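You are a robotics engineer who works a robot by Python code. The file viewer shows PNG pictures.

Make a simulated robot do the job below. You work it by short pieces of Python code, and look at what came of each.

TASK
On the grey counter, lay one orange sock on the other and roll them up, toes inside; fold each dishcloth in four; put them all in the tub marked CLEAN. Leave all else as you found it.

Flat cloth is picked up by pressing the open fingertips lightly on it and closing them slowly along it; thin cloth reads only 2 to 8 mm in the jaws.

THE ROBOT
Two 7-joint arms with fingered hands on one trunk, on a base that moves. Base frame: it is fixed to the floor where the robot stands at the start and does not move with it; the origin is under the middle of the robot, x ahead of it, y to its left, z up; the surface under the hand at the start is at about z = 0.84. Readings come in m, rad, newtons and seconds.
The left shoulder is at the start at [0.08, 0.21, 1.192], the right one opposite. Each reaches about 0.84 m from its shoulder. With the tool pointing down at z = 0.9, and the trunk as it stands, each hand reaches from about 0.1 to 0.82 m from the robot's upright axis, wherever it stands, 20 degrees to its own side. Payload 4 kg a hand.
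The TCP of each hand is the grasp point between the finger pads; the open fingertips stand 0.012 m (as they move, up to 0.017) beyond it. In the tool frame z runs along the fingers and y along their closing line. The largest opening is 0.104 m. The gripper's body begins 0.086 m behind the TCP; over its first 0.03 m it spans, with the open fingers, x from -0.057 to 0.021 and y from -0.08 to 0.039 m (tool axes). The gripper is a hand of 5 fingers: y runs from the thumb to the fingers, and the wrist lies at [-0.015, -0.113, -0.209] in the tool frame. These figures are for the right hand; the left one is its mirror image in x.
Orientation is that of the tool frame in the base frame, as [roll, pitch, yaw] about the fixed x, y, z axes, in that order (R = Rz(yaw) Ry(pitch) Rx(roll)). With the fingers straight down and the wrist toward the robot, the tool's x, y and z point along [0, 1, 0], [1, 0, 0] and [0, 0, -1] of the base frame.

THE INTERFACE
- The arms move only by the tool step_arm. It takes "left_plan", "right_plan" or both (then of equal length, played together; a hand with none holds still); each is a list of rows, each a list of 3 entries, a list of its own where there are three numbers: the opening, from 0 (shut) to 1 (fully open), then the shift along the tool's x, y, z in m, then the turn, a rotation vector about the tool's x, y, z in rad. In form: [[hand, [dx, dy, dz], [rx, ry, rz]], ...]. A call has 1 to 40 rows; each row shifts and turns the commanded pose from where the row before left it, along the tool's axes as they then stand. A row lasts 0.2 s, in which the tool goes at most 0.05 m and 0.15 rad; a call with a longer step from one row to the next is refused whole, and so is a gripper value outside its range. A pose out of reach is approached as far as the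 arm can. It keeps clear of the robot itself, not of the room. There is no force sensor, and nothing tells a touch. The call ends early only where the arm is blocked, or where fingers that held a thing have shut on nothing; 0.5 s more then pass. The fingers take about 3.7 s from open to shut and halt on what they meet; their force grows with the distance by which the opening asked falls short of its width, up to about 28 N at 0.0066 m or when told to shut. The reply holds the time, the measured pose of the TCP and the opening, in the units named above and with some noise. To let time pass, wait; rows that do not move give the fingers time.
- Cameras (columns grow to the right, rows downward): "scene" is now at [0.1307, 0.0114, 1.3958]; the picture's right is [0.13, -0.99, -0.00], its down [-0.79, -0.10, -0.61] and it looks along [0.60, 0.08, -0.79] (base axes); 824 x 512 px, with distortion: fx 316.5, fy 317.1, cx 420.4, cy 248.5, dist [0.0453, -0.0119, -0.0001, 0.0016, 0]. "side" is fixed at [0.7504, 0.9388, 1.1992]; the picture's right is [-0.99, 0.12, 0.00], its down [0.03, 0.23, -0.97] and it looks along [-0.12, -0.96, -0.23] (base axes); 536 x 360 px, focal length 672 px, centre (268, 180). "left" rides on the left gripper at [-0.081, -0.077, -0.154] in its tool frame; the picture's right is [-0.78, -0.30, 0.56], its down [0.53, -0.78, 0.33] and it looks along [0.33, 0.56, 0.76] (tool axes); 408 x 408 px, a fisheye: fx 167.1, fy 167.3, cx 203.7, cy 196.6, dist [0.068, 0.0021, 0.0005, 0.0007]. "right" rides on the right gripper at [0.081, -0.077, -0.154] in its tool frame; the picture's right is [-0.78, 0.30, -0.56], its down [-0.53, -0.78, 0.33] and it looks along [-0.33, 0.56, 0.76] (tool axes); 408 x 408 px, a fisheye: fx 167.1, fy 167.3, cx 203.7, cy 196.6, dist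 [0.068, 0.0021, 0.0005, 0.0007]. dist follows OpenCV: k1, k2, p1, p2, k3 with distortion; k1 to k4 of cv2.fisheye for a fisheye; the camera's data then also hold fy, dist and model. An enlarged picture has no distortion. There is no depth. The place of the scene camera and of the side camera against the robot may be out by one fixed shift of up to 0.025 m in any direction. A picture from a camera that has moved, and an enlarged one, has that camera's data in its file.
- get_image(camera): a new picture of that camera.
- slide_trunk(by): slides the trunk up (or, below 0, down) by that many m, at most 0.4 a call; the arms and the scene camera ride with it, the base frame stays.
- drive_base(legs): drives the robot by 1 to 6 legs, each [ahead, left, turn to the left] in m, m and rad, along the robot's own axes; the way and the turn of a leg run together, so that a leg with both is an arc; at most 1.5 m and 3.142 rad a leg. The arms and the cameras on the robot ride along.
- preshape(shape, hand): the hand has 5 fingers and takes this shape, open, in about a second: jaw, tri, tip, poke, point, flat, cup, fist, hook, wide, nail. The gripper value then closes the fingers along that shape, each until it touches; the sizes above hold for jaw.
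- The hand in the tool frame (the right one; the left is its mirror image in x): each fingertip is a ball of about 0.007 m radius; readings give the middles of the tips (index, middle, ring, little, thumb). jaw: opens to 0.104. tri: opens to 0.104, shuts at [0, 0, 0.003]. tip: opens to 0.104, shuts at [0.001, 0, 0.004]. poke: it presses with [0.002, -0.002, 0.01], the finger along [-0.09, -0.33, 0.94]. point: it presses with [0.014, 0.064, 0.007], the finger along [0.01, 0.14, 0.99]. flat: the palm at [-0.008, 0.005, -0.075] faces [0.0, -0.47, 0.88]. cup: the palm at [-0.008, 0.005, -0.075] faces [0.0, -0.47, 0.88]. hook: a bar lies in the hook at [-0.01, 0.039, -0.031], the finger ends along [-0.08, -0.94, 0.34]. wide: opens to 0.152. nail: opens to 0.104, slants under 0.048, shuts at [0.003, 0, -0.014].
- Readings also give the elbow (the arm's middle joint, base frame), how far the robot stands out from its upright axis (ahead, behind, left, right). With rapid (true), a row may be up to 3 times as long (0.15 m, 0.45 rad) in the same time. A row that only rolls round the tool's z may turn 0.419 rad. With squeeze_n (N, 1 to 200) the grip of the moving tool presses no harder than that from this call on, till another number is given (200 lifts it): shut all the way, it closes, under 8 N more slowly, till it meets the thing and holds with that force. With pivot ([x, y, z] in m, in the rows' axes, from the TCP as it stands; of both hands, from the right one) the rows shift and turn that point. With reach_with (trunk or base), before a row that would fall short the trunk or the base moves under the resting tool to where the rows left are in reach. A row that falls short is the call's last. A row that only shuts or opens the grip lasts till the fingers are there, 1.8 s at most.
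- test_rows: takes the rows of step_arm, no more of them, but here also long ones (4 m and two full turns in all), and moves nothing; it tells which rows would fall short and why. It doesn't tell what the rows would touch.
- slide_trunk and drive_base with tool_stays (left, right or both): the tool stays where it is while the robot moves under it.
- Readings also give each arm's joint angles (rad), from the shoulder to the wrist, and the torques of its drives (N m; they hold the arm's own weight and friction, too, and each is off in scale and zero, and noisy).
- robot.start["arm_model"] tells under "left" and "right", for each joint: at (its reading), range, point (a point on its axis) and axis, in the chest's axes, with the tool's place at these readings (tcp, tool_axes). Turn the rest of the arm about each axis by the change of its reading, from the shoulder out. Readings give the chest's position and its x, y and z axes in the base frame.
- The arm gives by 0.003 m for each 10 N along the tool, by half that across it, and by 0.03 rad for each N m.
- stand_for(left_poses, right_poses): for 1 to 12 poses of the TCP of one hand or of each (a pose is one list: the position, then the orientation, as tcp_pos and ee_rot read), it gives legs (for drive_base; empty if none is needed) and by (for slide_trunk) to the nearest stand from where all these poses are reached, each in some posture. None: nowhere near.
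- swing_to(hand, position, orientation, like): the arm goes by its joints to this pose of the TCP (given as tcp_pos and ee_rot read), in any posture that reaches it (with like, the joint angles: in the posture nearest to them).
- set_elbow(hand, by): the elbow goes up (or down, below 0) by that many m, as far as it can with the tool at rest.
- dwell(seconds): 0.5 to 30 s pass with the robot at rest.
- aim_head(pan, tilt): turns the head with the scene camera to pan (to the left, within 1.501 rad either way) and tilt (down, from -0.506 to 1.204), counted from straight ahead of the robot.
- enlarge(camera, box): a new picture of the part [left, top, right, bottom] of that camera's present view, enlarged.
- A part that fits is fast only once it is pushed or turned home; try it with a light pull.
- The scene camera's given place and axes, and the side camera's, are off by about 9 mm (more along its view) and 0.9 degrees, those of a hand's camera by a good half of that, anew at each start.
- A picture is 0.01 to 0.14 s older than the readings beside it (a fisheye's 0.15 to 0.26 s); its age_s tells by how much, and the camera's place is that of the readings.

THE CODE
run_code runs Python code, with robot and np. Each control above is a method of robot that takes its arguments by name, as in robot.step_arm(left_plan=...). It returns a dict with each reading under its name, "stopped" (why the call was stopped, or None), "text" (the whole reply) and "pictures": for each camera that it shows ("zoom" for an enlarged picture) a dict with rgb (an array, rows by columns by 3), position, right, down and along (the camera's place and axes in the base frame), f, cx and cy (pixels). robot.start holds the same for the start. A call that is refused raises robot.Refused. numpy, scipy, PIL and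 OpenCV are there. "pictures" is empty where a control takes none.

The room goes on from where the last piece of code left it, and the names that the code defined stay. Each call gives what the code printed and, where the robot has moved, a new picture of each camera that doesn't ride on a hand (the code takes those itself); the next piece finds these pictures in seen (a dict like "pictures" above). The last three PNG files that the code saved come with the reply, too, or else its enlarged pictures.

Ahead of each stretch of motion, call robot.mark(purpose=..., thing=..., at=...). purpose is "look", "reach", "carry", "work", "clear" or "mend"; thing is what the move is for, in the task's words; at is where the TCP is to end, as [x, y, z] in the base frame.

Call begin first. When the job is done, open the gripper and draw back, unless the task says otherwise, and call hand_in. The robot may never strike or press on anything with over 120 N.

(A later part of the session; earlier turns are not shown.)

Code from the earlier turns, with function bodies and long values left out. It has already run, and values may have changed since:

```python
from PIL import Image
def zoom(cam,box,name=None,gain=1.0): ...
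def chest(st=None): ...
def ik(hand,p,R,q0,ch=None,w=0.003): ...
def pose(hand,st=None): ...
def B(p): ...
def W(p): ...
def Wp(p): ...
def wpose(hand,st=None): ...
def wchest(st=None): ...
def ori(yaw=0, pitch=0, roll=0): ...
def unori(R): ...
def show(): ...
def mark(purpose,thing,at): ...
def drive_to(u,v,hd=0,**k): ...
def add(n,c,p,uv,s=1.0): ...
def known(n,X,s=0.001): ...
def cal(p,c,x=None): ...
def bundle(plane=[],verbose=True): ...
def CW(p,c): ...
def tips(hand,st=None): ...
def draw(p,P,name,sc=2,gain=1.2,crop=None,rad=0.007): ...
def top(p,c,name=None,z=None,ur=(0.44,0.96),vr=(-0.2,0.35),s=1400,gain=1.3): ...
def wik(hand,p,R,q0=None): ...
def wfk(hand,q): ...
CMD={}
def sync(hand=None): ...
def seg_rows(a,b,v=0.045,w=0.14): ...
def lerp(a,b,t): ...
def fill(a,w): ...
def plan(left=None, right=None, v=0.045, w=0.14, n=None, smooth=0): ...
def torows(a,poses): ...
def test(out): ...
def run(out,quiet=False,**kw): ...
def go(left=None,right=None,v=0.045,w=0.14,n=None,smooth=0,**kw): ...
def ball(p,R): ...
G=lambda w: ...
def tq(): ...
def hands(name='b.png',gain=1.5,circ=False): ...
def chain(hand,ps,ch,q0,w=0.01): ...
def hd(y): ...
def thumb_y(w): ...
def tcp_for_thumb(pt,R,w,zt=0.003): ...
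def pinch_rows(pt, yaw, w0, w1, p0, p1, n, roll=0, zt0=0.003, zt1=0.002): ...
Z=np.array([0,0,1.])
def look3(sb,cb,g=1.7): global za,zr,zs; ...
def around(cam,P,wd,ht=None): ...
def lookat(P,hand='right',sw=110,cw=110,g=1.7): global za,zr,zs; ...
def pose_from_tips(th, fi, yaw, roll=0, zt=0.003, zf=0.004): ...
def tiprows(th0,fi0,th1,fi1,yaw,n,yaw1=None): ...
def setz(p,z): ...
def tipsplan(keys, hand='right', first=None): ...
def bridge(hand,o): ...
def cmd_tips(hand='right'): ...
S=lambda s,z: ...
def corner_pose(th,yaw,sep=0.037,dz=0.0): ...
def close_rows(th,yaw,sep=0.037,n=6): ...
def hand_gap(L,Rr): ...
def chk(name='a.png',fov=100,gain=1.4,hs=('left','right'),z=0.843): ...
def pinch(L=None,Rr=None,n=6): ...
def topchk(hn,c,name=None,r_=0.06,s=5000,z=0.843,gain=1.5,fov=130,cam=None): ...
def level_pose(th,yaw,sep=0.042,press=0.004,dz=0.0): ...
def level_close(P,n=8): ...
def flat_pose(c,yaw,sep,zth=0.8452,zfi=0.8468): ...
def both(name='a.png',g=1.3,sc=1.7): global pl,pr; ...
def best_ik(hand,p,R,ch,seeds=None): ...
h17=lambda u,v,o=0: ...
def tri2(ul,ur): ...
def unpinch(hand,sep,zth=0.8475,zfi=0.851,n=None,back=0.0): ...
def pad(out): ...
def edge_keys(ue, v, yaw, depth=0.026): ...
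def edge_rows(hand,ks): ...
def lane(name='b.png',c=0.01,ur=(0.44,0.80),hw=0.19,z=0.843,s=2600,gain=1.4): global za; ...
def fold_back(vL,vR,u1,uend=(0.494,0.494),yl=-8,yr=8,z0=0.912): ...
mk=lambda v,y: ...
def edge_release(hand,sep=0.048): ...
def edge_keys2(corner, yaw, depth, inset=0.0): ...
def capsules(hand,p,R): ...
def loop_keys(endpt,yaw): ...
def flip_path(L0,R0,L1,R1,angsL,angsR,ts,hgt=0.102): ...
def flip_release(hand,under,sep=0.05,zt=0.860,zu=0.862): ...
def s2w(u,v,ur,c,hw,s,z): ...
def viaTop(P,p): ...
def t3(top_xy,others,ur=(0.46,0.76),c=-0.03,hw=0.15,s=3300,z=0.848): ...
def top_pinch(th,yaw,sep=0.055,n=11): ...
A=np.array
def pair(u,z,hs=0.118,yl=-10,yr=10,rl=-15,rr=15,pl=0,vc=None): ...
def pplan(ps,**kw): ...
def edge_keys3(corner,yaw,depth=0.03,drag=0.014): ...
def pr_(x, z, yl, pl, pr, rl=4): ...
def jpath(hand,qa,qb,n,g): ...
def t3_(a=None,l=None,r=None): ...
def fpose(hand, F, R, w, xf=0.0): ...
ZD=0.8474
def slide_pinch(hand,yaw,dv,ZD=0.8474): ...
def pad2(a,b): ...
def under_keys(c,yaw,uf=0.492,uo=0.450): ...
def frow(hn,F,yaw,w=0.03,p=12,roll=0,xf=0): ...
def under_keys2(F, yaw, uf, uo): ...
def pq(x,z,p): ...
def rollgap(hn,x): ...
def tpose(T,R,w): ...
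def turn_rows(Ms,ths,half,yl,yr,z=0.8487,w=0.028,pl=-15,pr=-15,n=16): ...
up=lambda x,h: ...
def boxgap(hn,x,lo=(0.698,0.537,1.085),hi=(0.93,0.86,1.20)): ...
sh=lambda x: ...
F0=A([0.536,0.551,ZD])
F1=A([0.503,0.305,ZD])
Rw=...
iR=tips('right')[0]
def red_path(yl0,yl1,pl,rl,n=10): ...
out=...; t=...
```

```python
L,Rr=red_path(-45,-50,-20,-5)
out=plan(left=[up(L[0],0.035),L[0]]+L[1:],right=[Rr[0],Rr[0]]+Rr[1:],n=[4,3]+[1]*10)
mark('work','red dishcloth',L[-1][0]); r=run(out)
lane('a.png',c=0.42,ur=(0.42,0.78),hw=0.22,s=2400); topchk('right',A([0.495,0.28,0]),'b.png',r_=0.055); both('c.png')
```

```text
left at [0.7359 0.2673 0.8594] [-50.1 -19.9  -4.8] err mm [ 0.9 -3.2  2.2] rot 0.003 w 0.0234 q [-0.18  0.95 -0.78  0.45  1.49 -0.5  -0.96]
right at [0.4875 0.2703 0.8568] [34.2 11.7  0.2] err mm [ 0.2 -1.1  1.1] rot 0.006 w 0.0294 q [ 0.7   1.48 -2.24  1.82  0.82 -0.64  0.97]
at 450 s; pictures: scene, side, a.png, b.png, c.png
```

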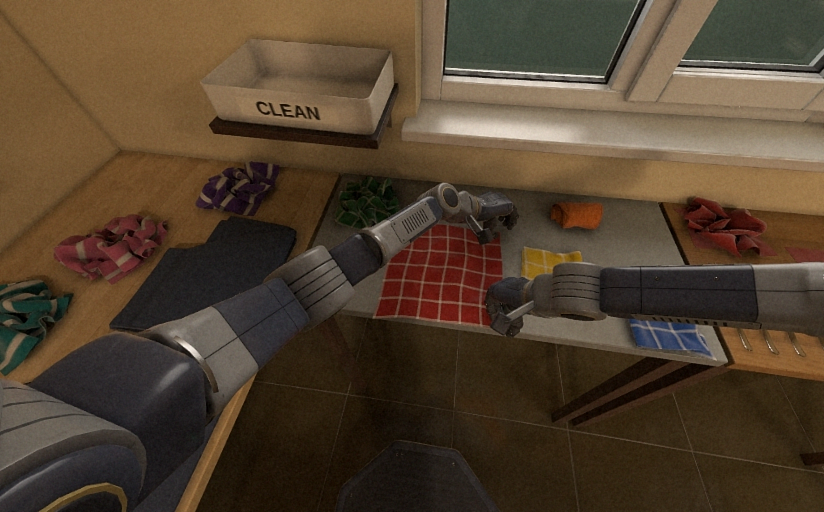

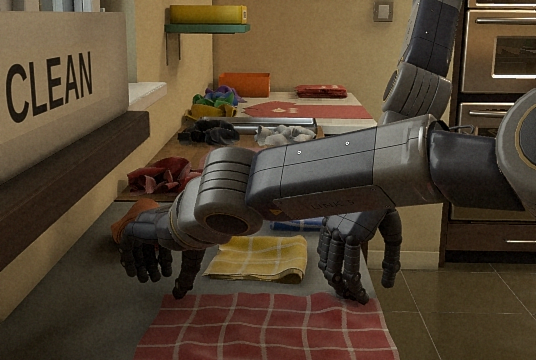

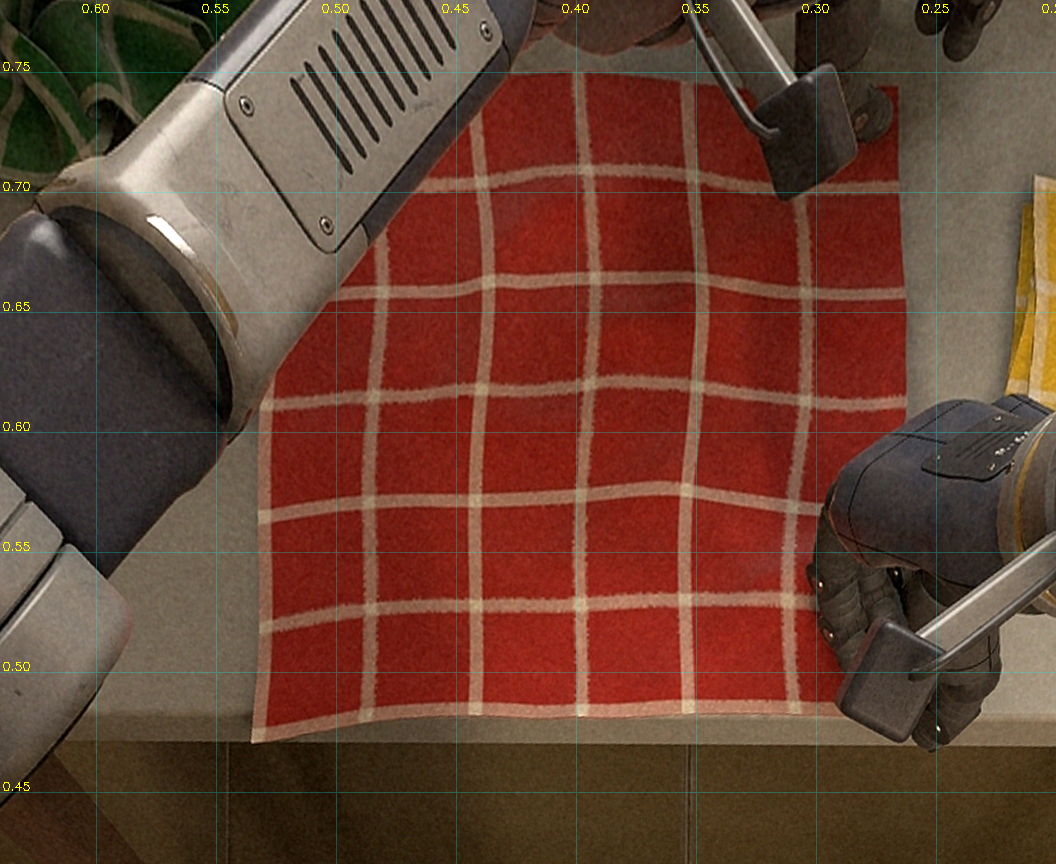

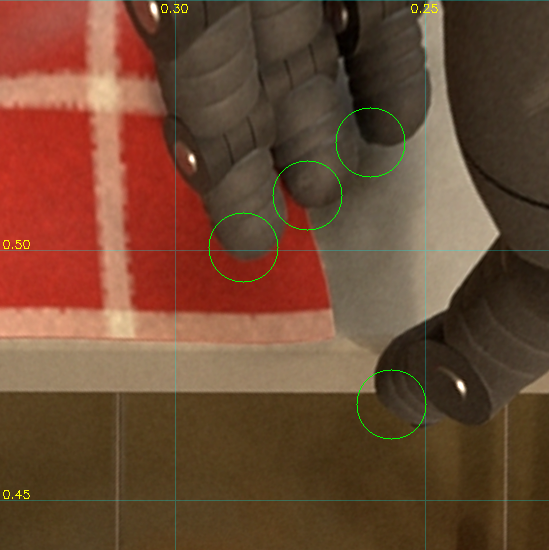

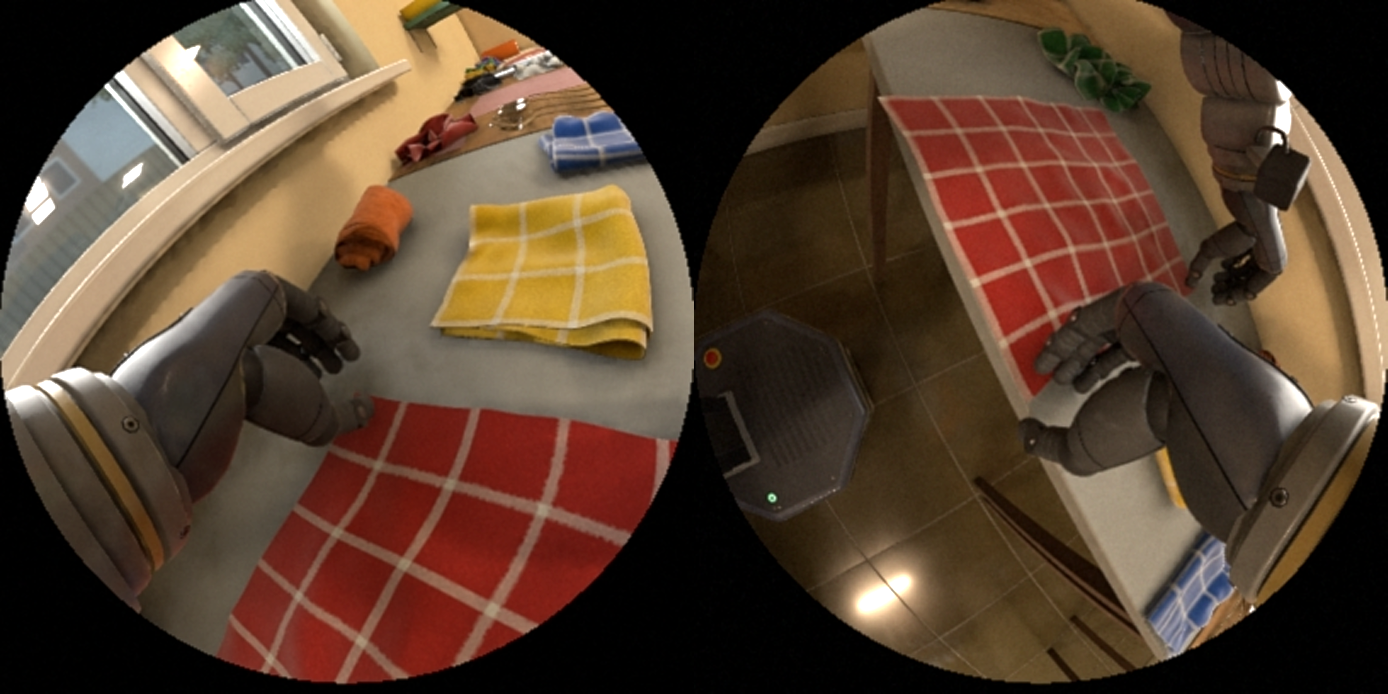

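```python
PL,rowsL=edge_rows('left',under_keys2([0.4875,0.516],-15,0.498,0.458)); PR,rowsR=edge_rows('right',under_keys2([0.4875,0.287],20,0.508,0.466))
c=CMD['right']
o1=plan(left=[up(CMD['left'],0.025),(A([0.60,0.42,0.90]),ori(-30,-18,0),G(0.028)),up(PL,0.03),PL],right=[up(c,0.012),(c[0]+A([-0.004,0.01,0.022]),ori(26,-4,0),G(0.03)),up(PR,0.026),PR],n=[2,4,4,3],smooth=1)
o2=pad2(rowsL,rowsR); out={k:o1[k]+o2[k]+[(o2[k][-1][0],o2[k][-1][1],0)] for k in o1}
t=test(out); print(len(out['left']),t[:200],min(float(hand_gap(l,r)) for l,r in zip(out['left'],out['right'])))
if t.startswith('every'):
    mark('reach','red dishcloth',rowsR[-1][0]); r=run(out)
    if not r['stopped']:
        VC=0.4015; r=run(pplan([pair(0.484,0.882,0.1165,-12,16,0,0,-10)],n=[3]))
        zl=zoom('left',around('left',wpose('left')[0],100),'a.png',1.6); zr=zoom('right',around('right',wpose('right')[0],100),'b.png',1.6)
```

```text
24 right hand would fall short: row 18 (row 18: joint 3 at its end (1 is at the shoulder); short by 0.002 m and 0.052 rad; another posture of the arm reaches the last pose; with reach_with the robot look 0.042
at 450 s; pictures: scene, side
```

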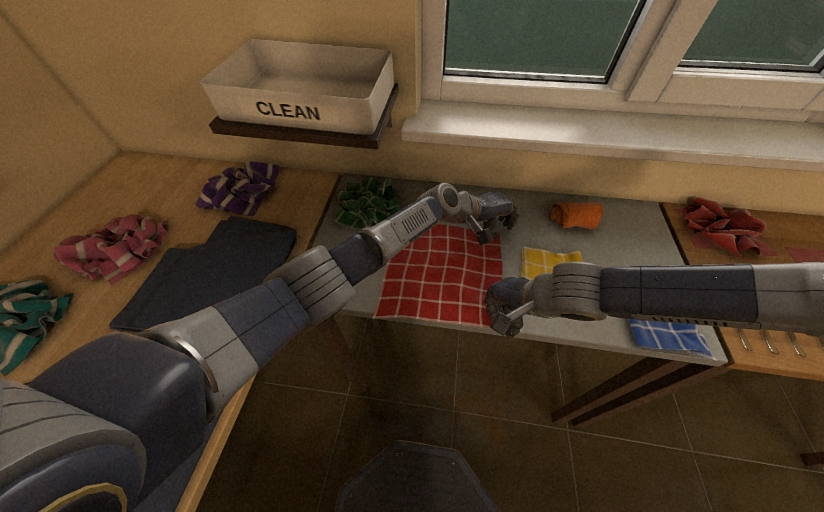

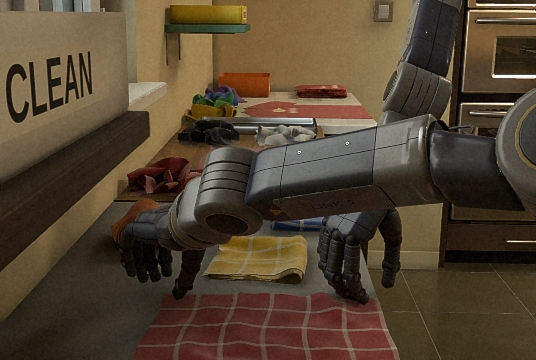

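```python
def under_keys2(F,yaw,uf,uo,dz=0.0):
    d=hd(yaw); c=A([F[0],F[1],0.]); L=lambda u,z: setz(c+d*(u-c[0])/d[0],z); ue=0.4725+0.0155*d[0]
    ks=[(L(uo,0.8325),L(uf,0.8477+dz),yaw,0)]
    if uo<0.464: ks.append((L(0.466,0.8338),L(uf-0.0005,0.8477+dz),yaw,2))
    if uf>ue+0.011: ks.append((L(0.4675,0.8348),L(ue+0.009,0.8477+dz),yaw,3))
    return ks+[(L(0.470,0.8394),L(ue+0.003,0.8479+dz),yaw,2),(L(0.4725,0.8435),L(ue,0.8485+dz),yaw,2)]
for yr in(20,25,30):
    PL,rowsL=edge_rows('left',under_keys2([0.4875,0.516],-15,0.498,0.458)); PR,rowsR=edge_rows('right',under_keys2([0.4875,0.287],yr,0.508,0.466))
    o1=plan(left=[up(CMD['left'],0.025),(A([0.60,0.42,0.90]),ori(-30,-18,0),G(0.028)),up(PL,0.03),PL],right=[up(c,0.012),(c[0]+A([-0.004,0.01,0.022]),ori(28,-4,0),G(0.03)),up(PR,0.026),PR],n=[2,4,4,3],smooth=1)
    o2=pad2(rowsL,rowsR); out={k:o1[k]+o2[k]+[(o2[k][-1][0],o2[k][-1][1],0)] for k in o1}
    t=test(out); print(yr,len(out['left']),t[:100])
    if t.startswith('every'): break
if t.startswith('every'):
    mark('reach','red dishcloth',rowsR[-1][0]); r=run(out)
    if not r['stopped']:
        VC=0.4015; r=run(pplan([pair(0.484,0.882,0.1165,-12,16,0,0,-10)],n=[3]))
        zl=zoom('left',around('left',wpose('left')[0],100),'a.png',1.6); zr=zoom('right',around('right',wpose('right')[0],100),'b.png',1.6)
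```

```text
20 22 every row is in reach
left fingertips at the last pose, as now bent (base frame): [[0.565, 0.427, 0.
left at [0.479  0.5143 0.8502] [-15.3 -20.8  -0. ] err mm [-0.2 -3.9  0.7] rot 0.005 w 0.0046 q [ 0.42 -0.5  -0.35  1.95  0.42 -0.57 -0.7 ]
right at [0.4784 0.2826 0.8489] [ 19.7 -20.9   0.4] err mm [-0.7 -1.3 -0.6] rot 0.008 w 0.0035 q [ 1.41  0.86 -2.48  1.94 -0.56 -0.69  1.42]
left at [0.4842 0.5153 0.882 ] [-12.  -10.1   0.1] err mm [ 0.2 -2.7  0. ] rot 0.003 w 0.001 q [ 0.65 -0.39 -0.66  2.07  0.01 -0.96 -0.33]
right at [0.484  0.2835 0.8805] [16.  -9.8  0.4] err mm [ 0.  -1.5 -1.5] rot 0.008 w 0.0013 q [ 1.15  0.96 -2.22  2.05 -0.04 -0.96  1.23]
at 457 s; pictures: scene, side, a.png, b.png
```

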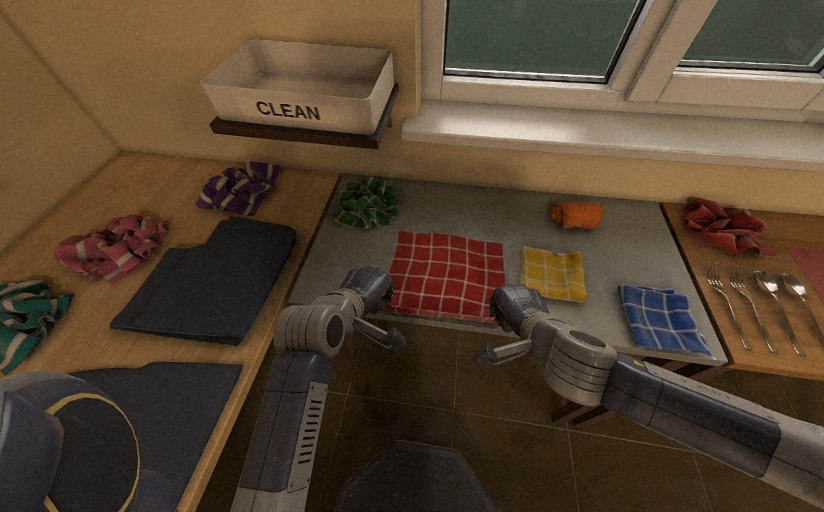

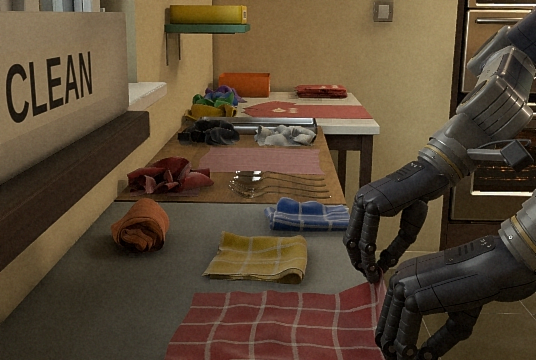

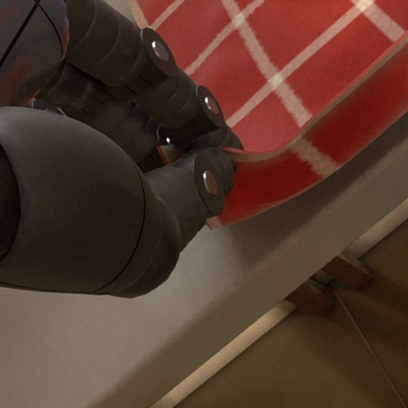

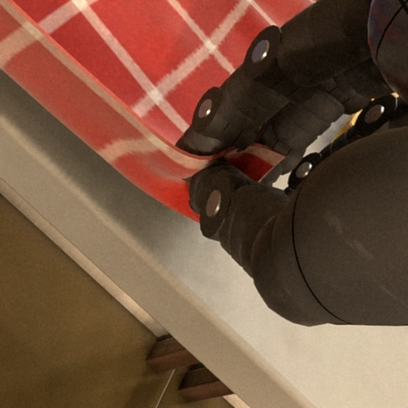

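```python
HS=0.1165
out=pplan([pair(0.488,0.925,HS,-10,12,0,0,-6),pair(0.505,0.953,HS,-6,8,-2,2,0),pair(0.53,0.953,HS,-5,6,-4,4,5)],n=[3,2,2])
t=test(out); print(t[:100],min(float(hand_gap(l,r)) for l,r in zip(out['left'],out['right'])))
if t.startswith('every'):
    mark('work','red dishcloth',[0.66,VC-HS,0.86]); r=run(out)
    a=topchk('left',A([0.66,0.50,0]),r_=0.07,s=3500); b=topchk('right',A([0.66,0.30,0]),r_=0.07,s=3500); Image.fromarray(np.hstack([a,b])).save('b.png')
    lane('c.png',c=0.40,ur=(0.48,0.76),hw=0.19)
```

```text
every row is in reach
left fingertips at the last pose, as now bent (base frame): [[0.608, 0.423, 0. 0.041
left at [0.5291 0.5155 0.9538] [-5.   4.7 -3.8] err mm [-0.9 -2.5  0.8] rot 0.006 w 0.0 q [ 0.59  0.36 -0.91  1.98  0.19 -1.63  0.38]
right at [0.5291 0.2832 0.9536] [6.2 5.  4.5] err mm [-0.9 -1.8  0.6] rot 0.009 w 0.0 q [ 0.86  1.1  -1.66  1.96  0.66 -1.31  1.06]
at 460 s; pictures: scene, side, b.png, c.png
```

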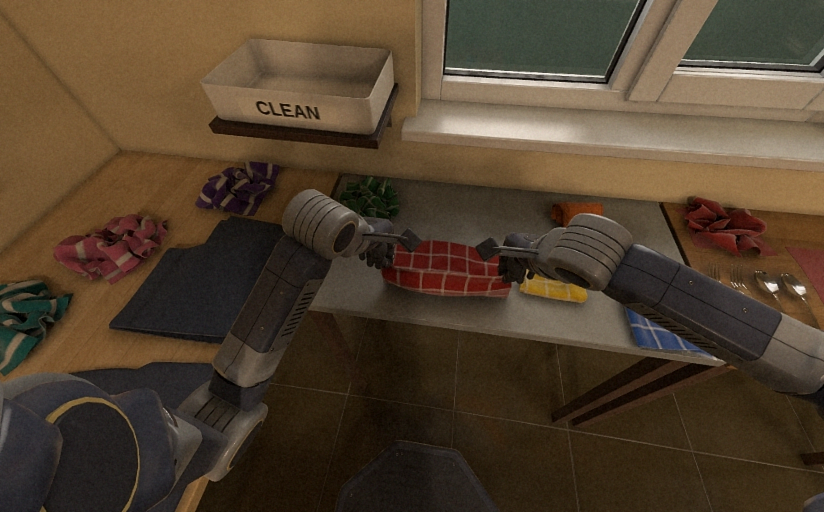

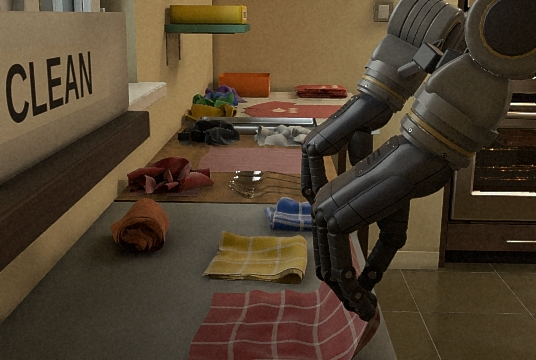

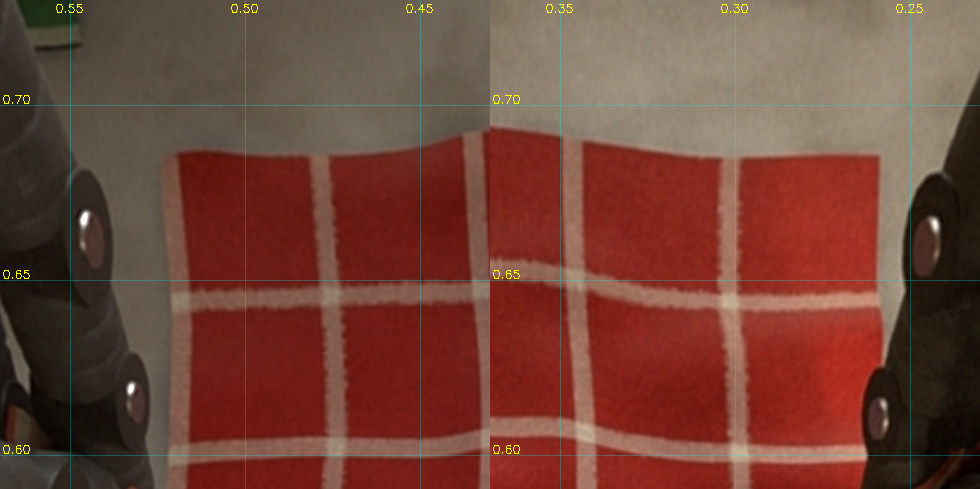

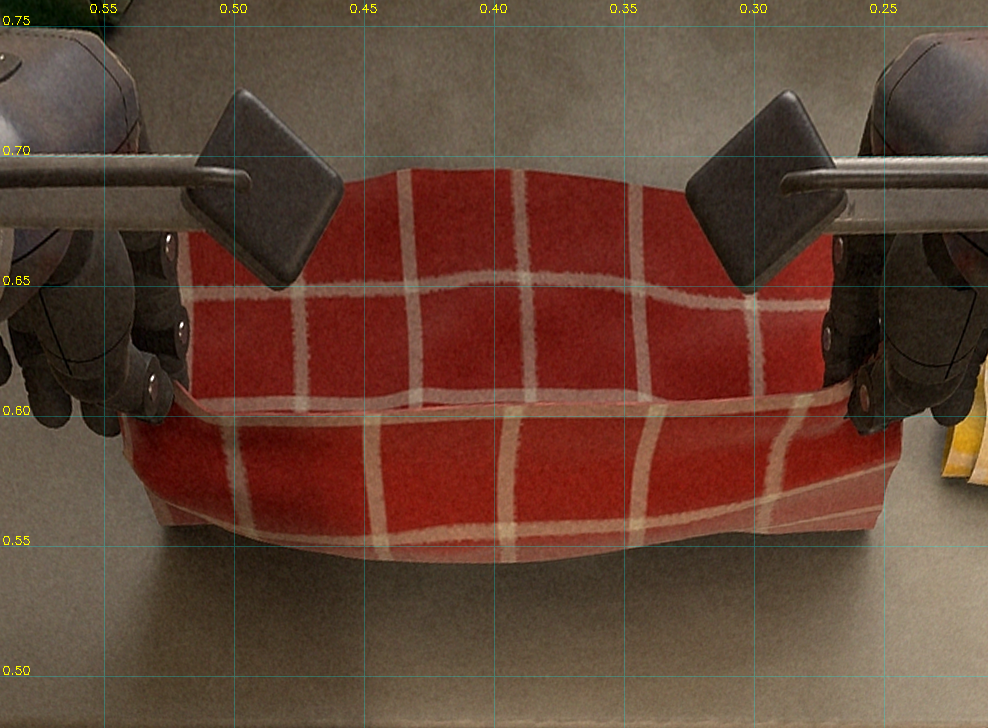

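```python
L1=A([0.662,0.5095,0.86]); R1=A([0.661,0.2765,0.86]); ax=hd(180)
def pq(x,z,p): return (setz(L1+ax*x,z),ori(-5,p,-3),0),(setz(R1+ax*x,z),ori(6,p,3),0)
out=pplan([pq(0.112,0.953,8),pq(0.075,0.932,14),pq(0.04,0.902,19),pq(0.016,0.878,22),pq(-0.002,0.862,22)],n=[2,3,3,2,2]); t=test(out); print(t[:100],min(float(hand_gap(l,r)) for l,r in zip(out['left'],out['right'])),min(boxgap('left',x) for x in out['left']))
if t.startswith('every') and min(boxgap('left',x) for x in out['left'])>0.008:
    r=run(out)
    zs=zoom('side',around('side',A([0.62,0.33,0.87]),230),'a.png',1.9)
    lane('c.png',c=0.39,ur=(0.50,0.76),hw=0.19); both('b.png')
```

```text
every row is in reach
left fingertips at the last pose, as now bent (base frame): [[0.737, 0.395, 0. 0.028 -0.0
at 460 s; pictures: scene, side
```

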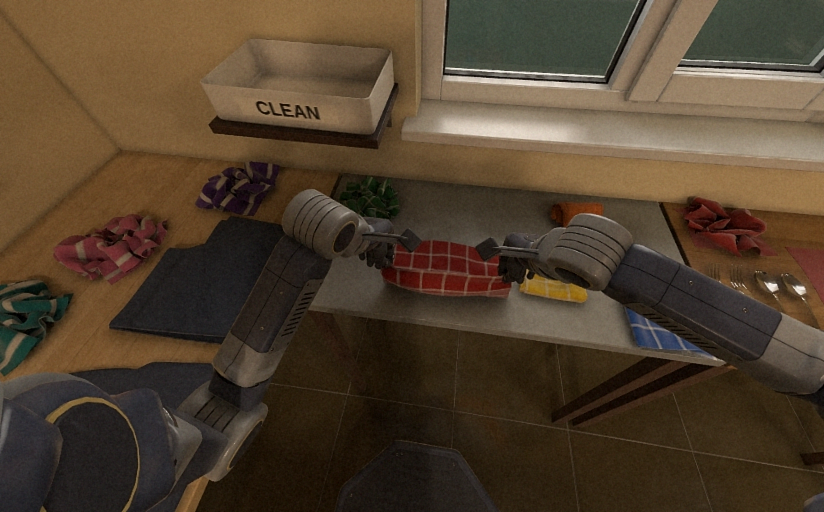

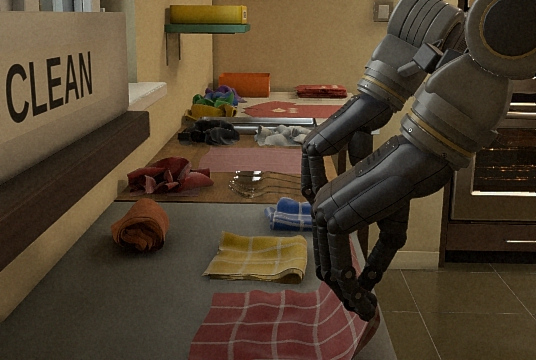

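```python
def pq(x,z,p): return (setz(L1+ax*x,z),ori(-5,p*0.62,-2),0),(setz(R1+ax*x,z),ori(6,p*0.9,3),0)
out=pplan([pq(0.112,0.953,8),pq(0.075,0.932,14),pq(0.04,0.902,19),pq(0.016,0.878,22),pq(-0.002,0.862,22)],n=[2,3,3,2,2]); t=test(out); print(t[:100],min(float(hand_gap(l,r)) for l,r in zip(out['left'],out['right'])),min(boxgap('left',x) for x in out['left']))
if t.startswith('every') and min(boxgap('left',x) for x in out['left'])>0.008:
    r=run(out)
    zs=zoom('side',around('side',A([0.62,0.33,0.87]),230),'a.png',1.9)
    lane('c.png',c=0.39,ur=(0.50,0.76),hw=0.19); both('b.png')
```

```text
every row is in reach
left fingertips at the last pose, as now bent (base frame): [[0.738, 0.395, 0. 0.031 0.032
left at [0.6646 0.5067 0.8624] [-5.  13.5 -2. ] err mm [ 0.6 -2.8  0.4] rot 0.003 w 0.0 q [ 0.27  0.73 -0.78  1.16  0.38 -1.31  0.37]
right at [0.6623 0.275  0.8609] [ 5.9 19.7  3.6] err mm [-0.7 -1.5 -1.1] rot 0.011 w 0.0 q [ 0.43  1.12 -1.5   1.04  1.03 -1.12  0.59]
at 463 s; pictures: scene, side, a.png, c.png, b.png
```

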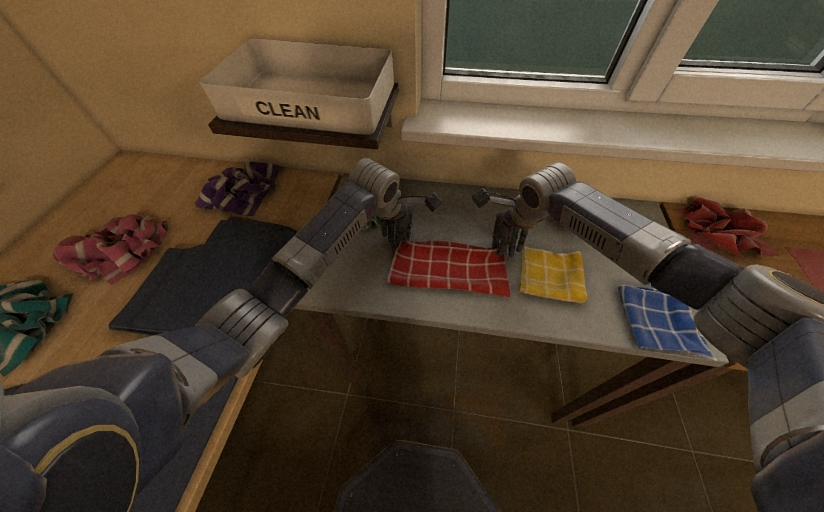

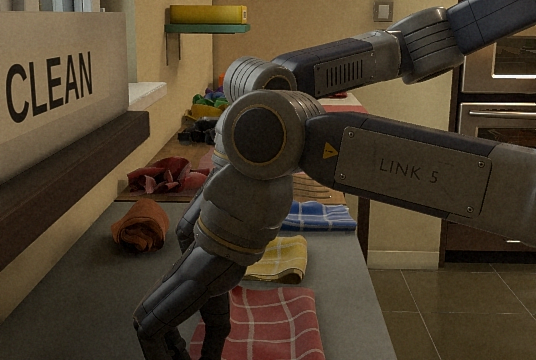

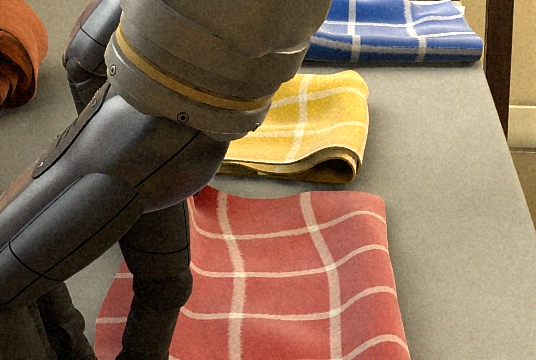

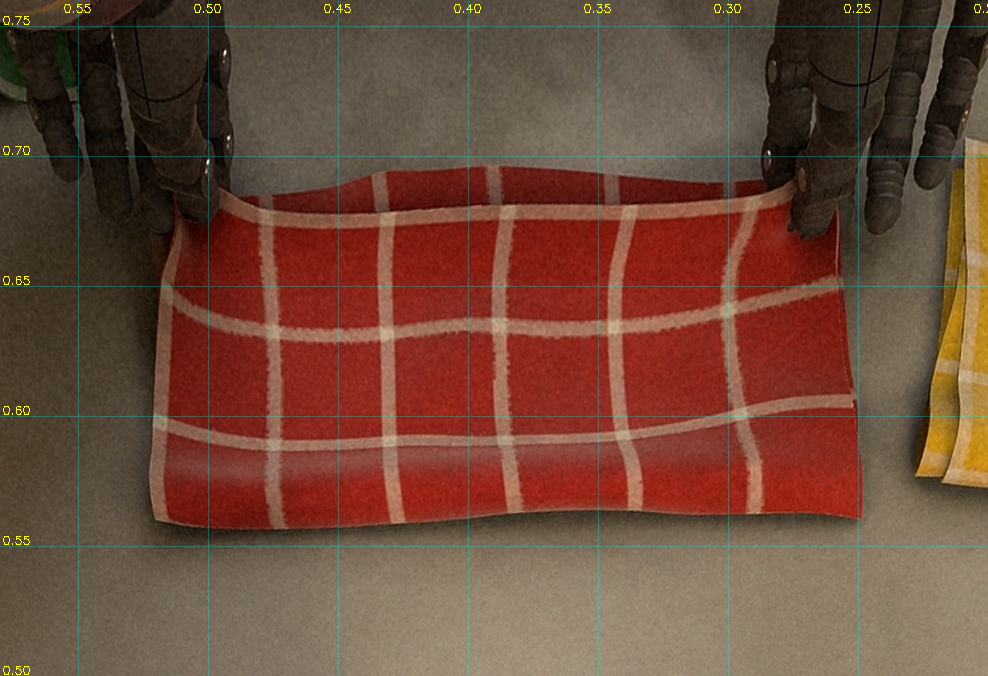

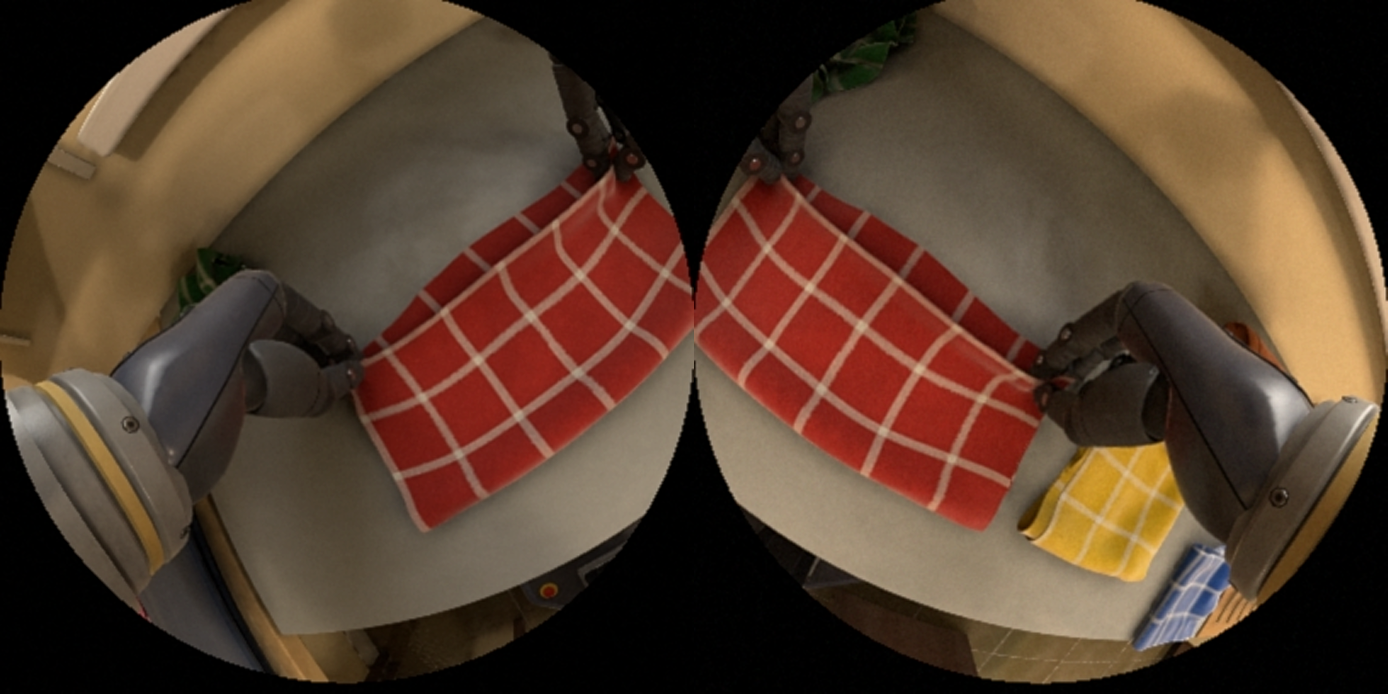

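```python
o={}
for hn,du in(('left',0.008),('right',0.005)):
    th,fi=cmd_tips(hn); yaw=unori(CMD[hn][1])[0]; d=hd(yaw); s_=A([du,0,0]); t1=th+s_
    o[hn]=bridge(hn,tipsplan([(th,fi,yaw,0),(t1,fi+s_,yaw,2),(setz(t1,0.861),setz(t1+d*0.028,0.8585),yaw,3),(setz(t1,0.855),setz(t1+d*0.042,0.860),yaw,3),(setz(t1+d*0.002,0.853),setz(t1+d*0.042,0.864),yaw,2)]))
out=pad2(o['left'],o['right']); t=test(out); print(len(out['left']),t[:60],min(boxgap('left',x) for x in out['left']),min(float(hand_gap(l,r)) for l,r in zip(out['left'],out['right'])))
if t.startswith('every'):
    mark('clear','red dishcloth',out['right'][-1][0]); r=run(out)
    a=topchk('left',A([0.65,0.49,0]),r_=0.07,s=3500,z=0.846); b=topchk('right',A([0.65,0.29,0]),r_=0.07,s=3500,z=0.846); Image.fromarray(np.hstack([a,b])).save('a.png')
    lane('c.png',c=0.39,ur=(0.50,0.76),hw=0.19); both('b.png'); print(tips('left')[4],tips('right')[4])
```

```text
11 every row is in reach
left fingertips at the last pose, as n 0.023 0.015
left at [0.6844 0.5058 0.8628] [ -5.1 -16.7   0.1] err mm [ 0.4 -2.6  0.8] rot 0.003 w 0.025 q [ 0.45  0.4  -0.89  1.4  -0.08 -0.78  0.49]
right at [0.6797 0.2763 0.8626] [  5.9 -16.9   0.4] err mm [-0.2 -1.6  0.6] rot 0.007 w 0.0246 q [ 0.73  0.86 -1.69  1.42  0.02 -0.77  1.14]
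[0.6645 0.5074 0.854 ] [0.6608 0.2739 0.8534]
at 466 s; pictures: scene, side, a.png, c.png, b.png
```

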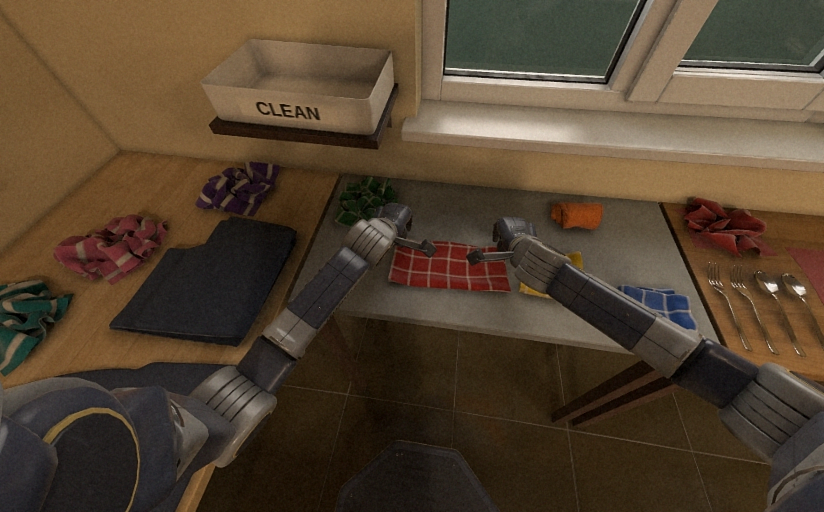

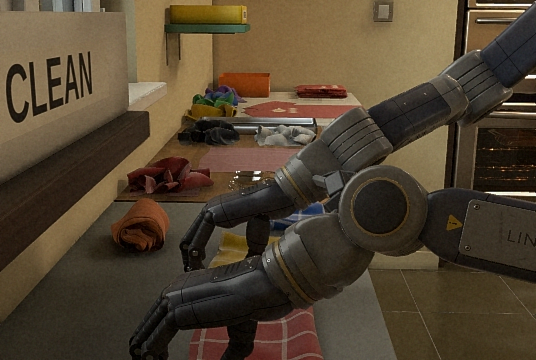

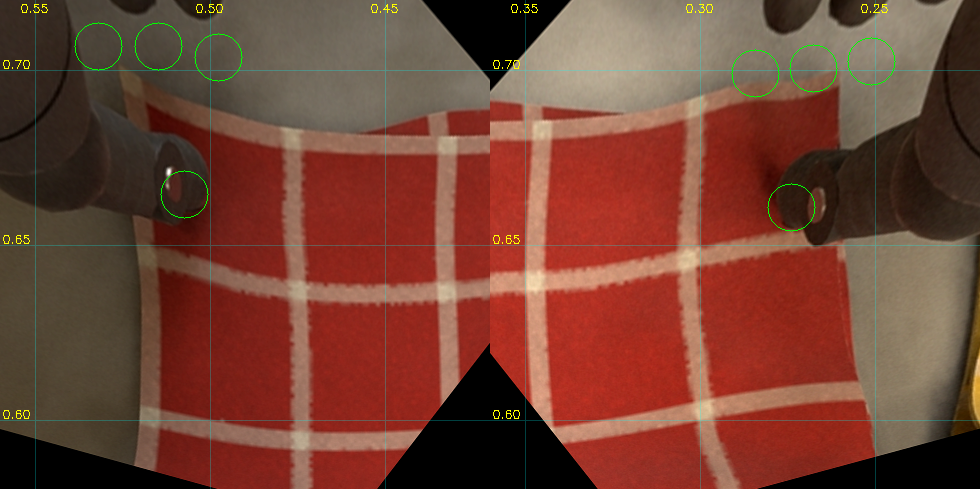

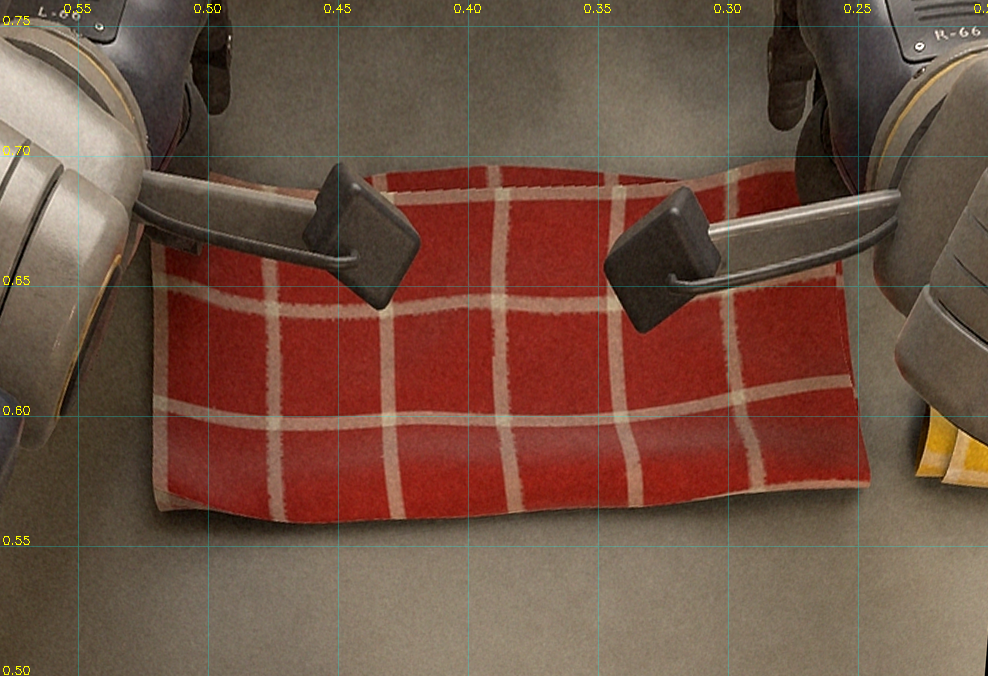

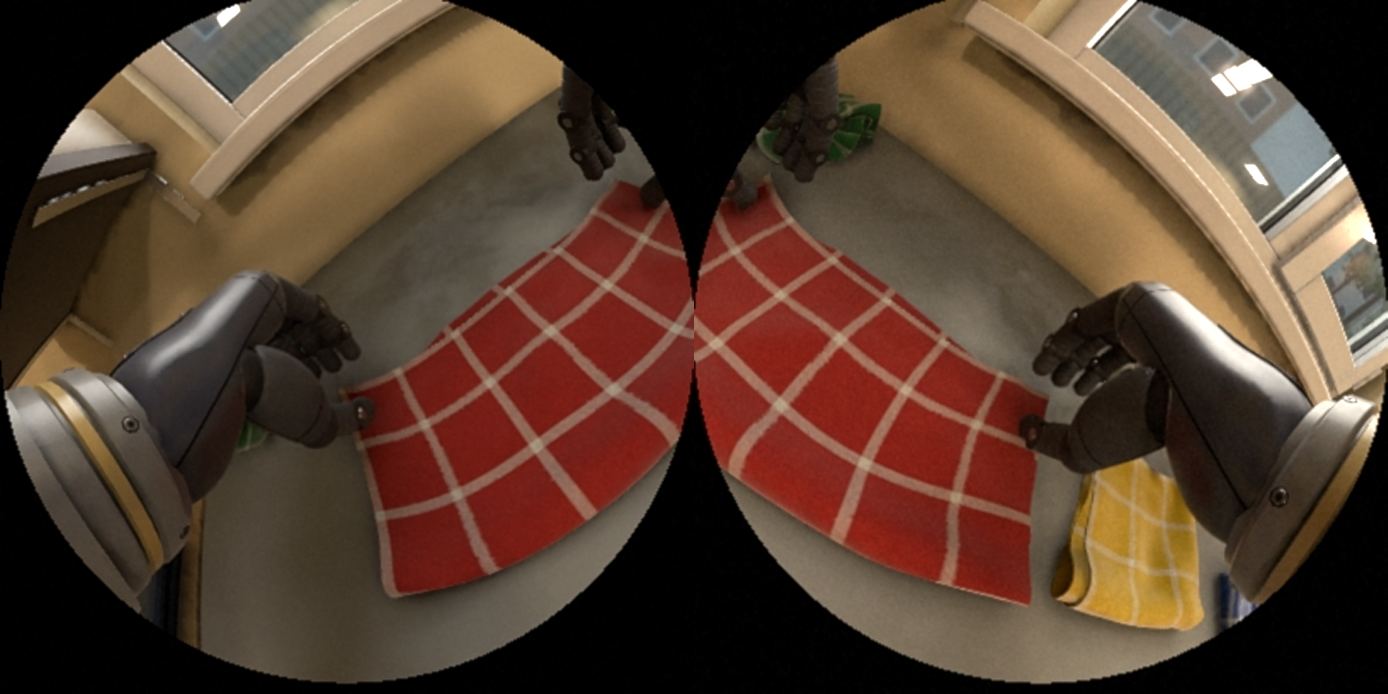

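```python
TL,TR=turn_rows([(0.662,0.392),(0.657,0.409),(0.65,0.407),(0.636,0.382),(0.604,0.348)],(89.5,180),0.112,(-5,-22),(6,28),z=0.8484,w=0.024,pl=-16,pr=-16,n=17)
out=plan(left=[up(TL[0],0.004)]+TL,right=[up(TR[0],0.004)]+TR)
t=test(out); print(len(out['left']),t[:160],min(float(hand_gap(l,r)) for l,r in zip(out['left'],out['right'])))
if t.startswith('every'):
    mark('work','red dishcloth',TL[-1][0]); r=run(out)
    lane('a.png',c=0.32,ur=(0.44,0.80),hw=0.16); topchk('left',A([0.495,0.32,0]),'b.png',r_=0.08,s=4000,fov=170)
    zs=zoom('side',around('side',A([0.60,0.33,0.86]),300),'c.png',1.9)
```

```text
19 every row is in reach
left fingertips at the last pose, as now bent (base frame): [[0.567, 0.246, 0.859], [0.576, 0.26, 0.859], [0.584, 0.276, 0.863], [0.59, 0. 0.02
left at [0.5092 0.3395 0.8588] [-22.1 -16.    0.2] err mm [ 0.3 -1.6  2.1] rot 0.003 w 0.0234 q [ 0.44 -0.   -1.2   1.71 -0.4  -0.86  0.5 ]
right at [0.7314 0.3548 0.8587] [ 27.8 -16.1   0.2] err mm [-0.7 -1.7  2. ] rot 0.004 w 0.0256 q [ 0.41  1.12 -1.79  1.05  0.56 -0.33  0.84]
at 471 s; pictures: scene, side, a.png, b.png, c.png
```

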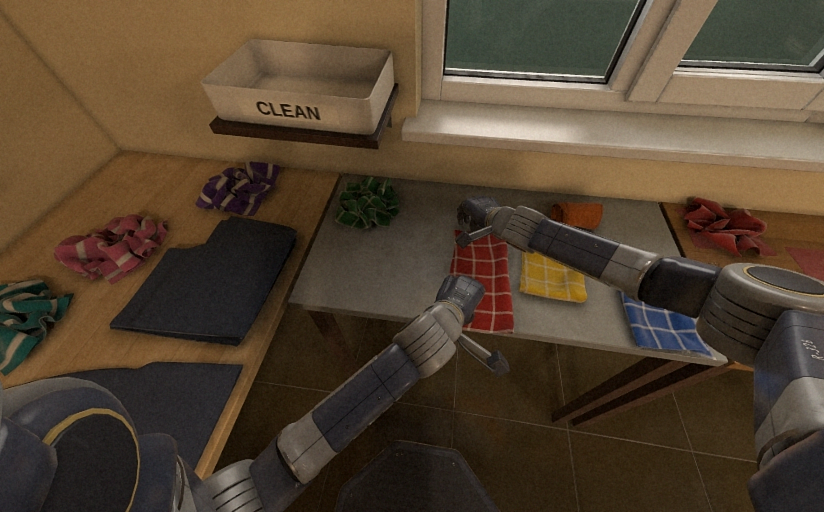

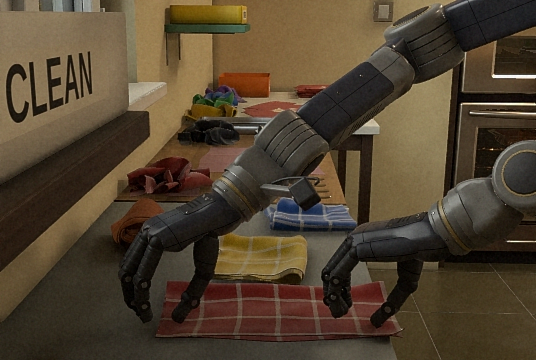

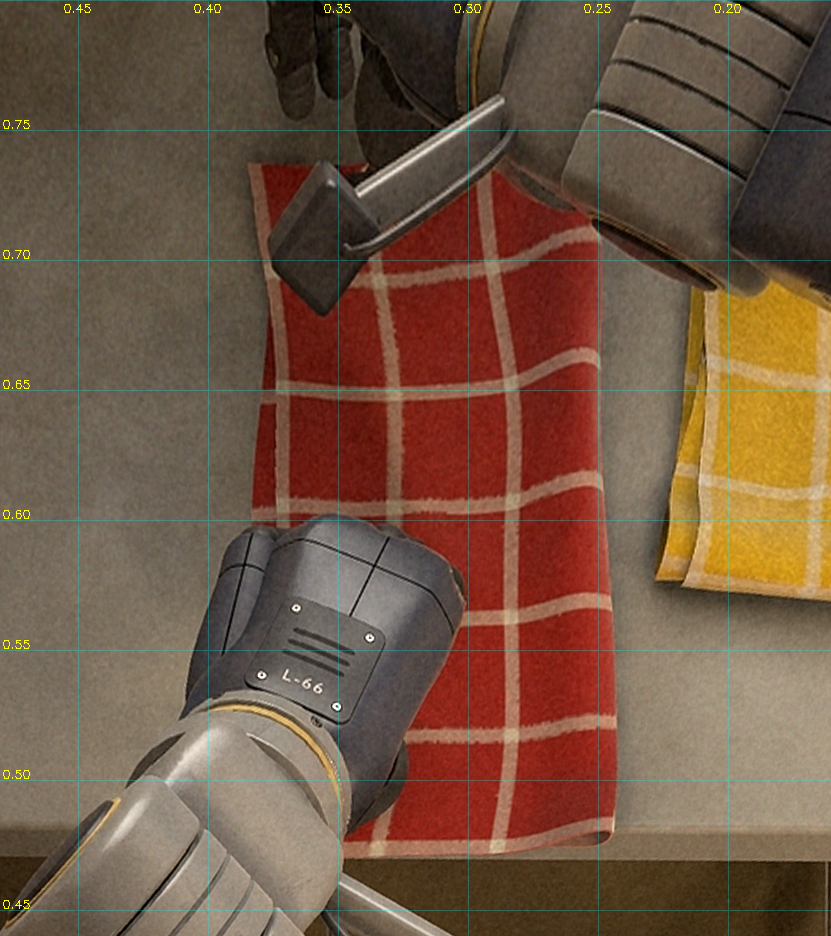

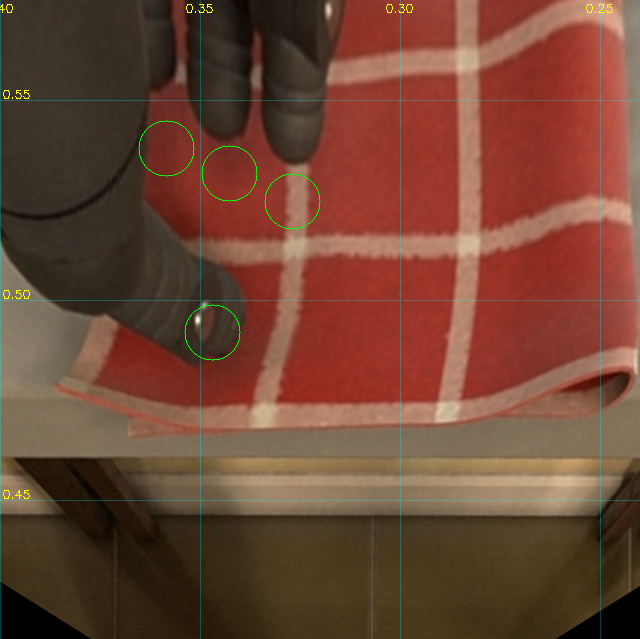

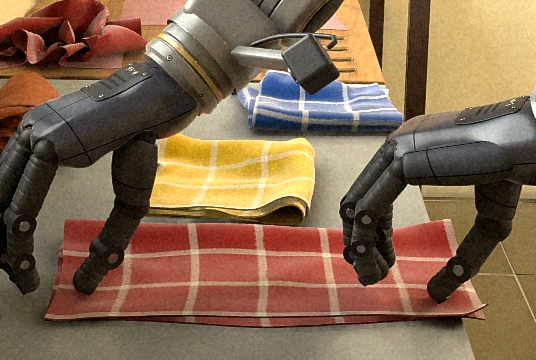

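```python
PL,rowsL=edge_rows('left',under_keys2([0.4875,0.312],-6,0.497,0.456,dz=0.0008))
Rpark=(A([0.64,0.15,0.96]),ori(22,-8,0),G(0.03))
o1=plan(left=[up(CMD['left'],0.014),up(PL,0.03),PL],right=[up(CMD['right'],0.022),(A([0.69,0.26,0.935]),ori(25,-12,0),G(0.03)),Rpark],n=[2,3,4])
out=pad2(o1['left']+rowsL+[(rowsL[-1][0],rowsL[-1][1],0)],o1['right']); t=test(out); print(len(out['left']),t[:200],min(float(hand_gap(l,r)) for l,r in zip(out['left'],out['right'])))
if t.startswith('every'):
    mark('reach','red dishcloth',rowsL[-1][0]); r=run(out)
    if not r['stopped']:
        mark('work','red dishcloth',[0.64,0.31,0.865])
        r=go(left=[(A([0.483,0.312,0.885]),ori(-4,-10,0),0)],n=[3])
        zl=zoom('left',around('left',wpose('left')[0],130),'a.png',1.6); zs=zoom('side',around('side',A([0.55,0.33,0.87]),250),'b.png',1.9)
```

```text
16 every row is in reach
left fingertips at the last pose, as now bent (base frame): [[0.536, 0.227, 0.854], [0.54, 0.244, 0.854], [0.544, 0.26, 0.858], [0.544, 0.276, 0.87], [0.502, 0.243, 0.839]]
right 0.032
left at [0.4791 0.3105 0.8497] [ -6.  -23.4  -0. ] err mm [-0.2 -2.4 -0.1] rot 0.001 w 0.0038 q [ 0.15  0.15 -1.38  1.56 -0.86 -1.21  1.33]
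right at [0.6394 0.147  0.9599] [22.  -8.2  0.5] err mm [-0.6 -3.  -0.1] rot 0.01 w 0.0301 q [ 1.    1.65 -2.09  1.61  1.21 -0.3   0.55]
left at [0.4824 0.3089 0.8851] [ -4.1 -10.1   0.1] err mm [-0.6 -3.1  0.1] rot 0.003 w 0.0014 q [-0.07  0.38 -1.18  1.66 -0.41 -1.49  1.18]
at 476 s; pictures: scene, side, a.png, b.png
```

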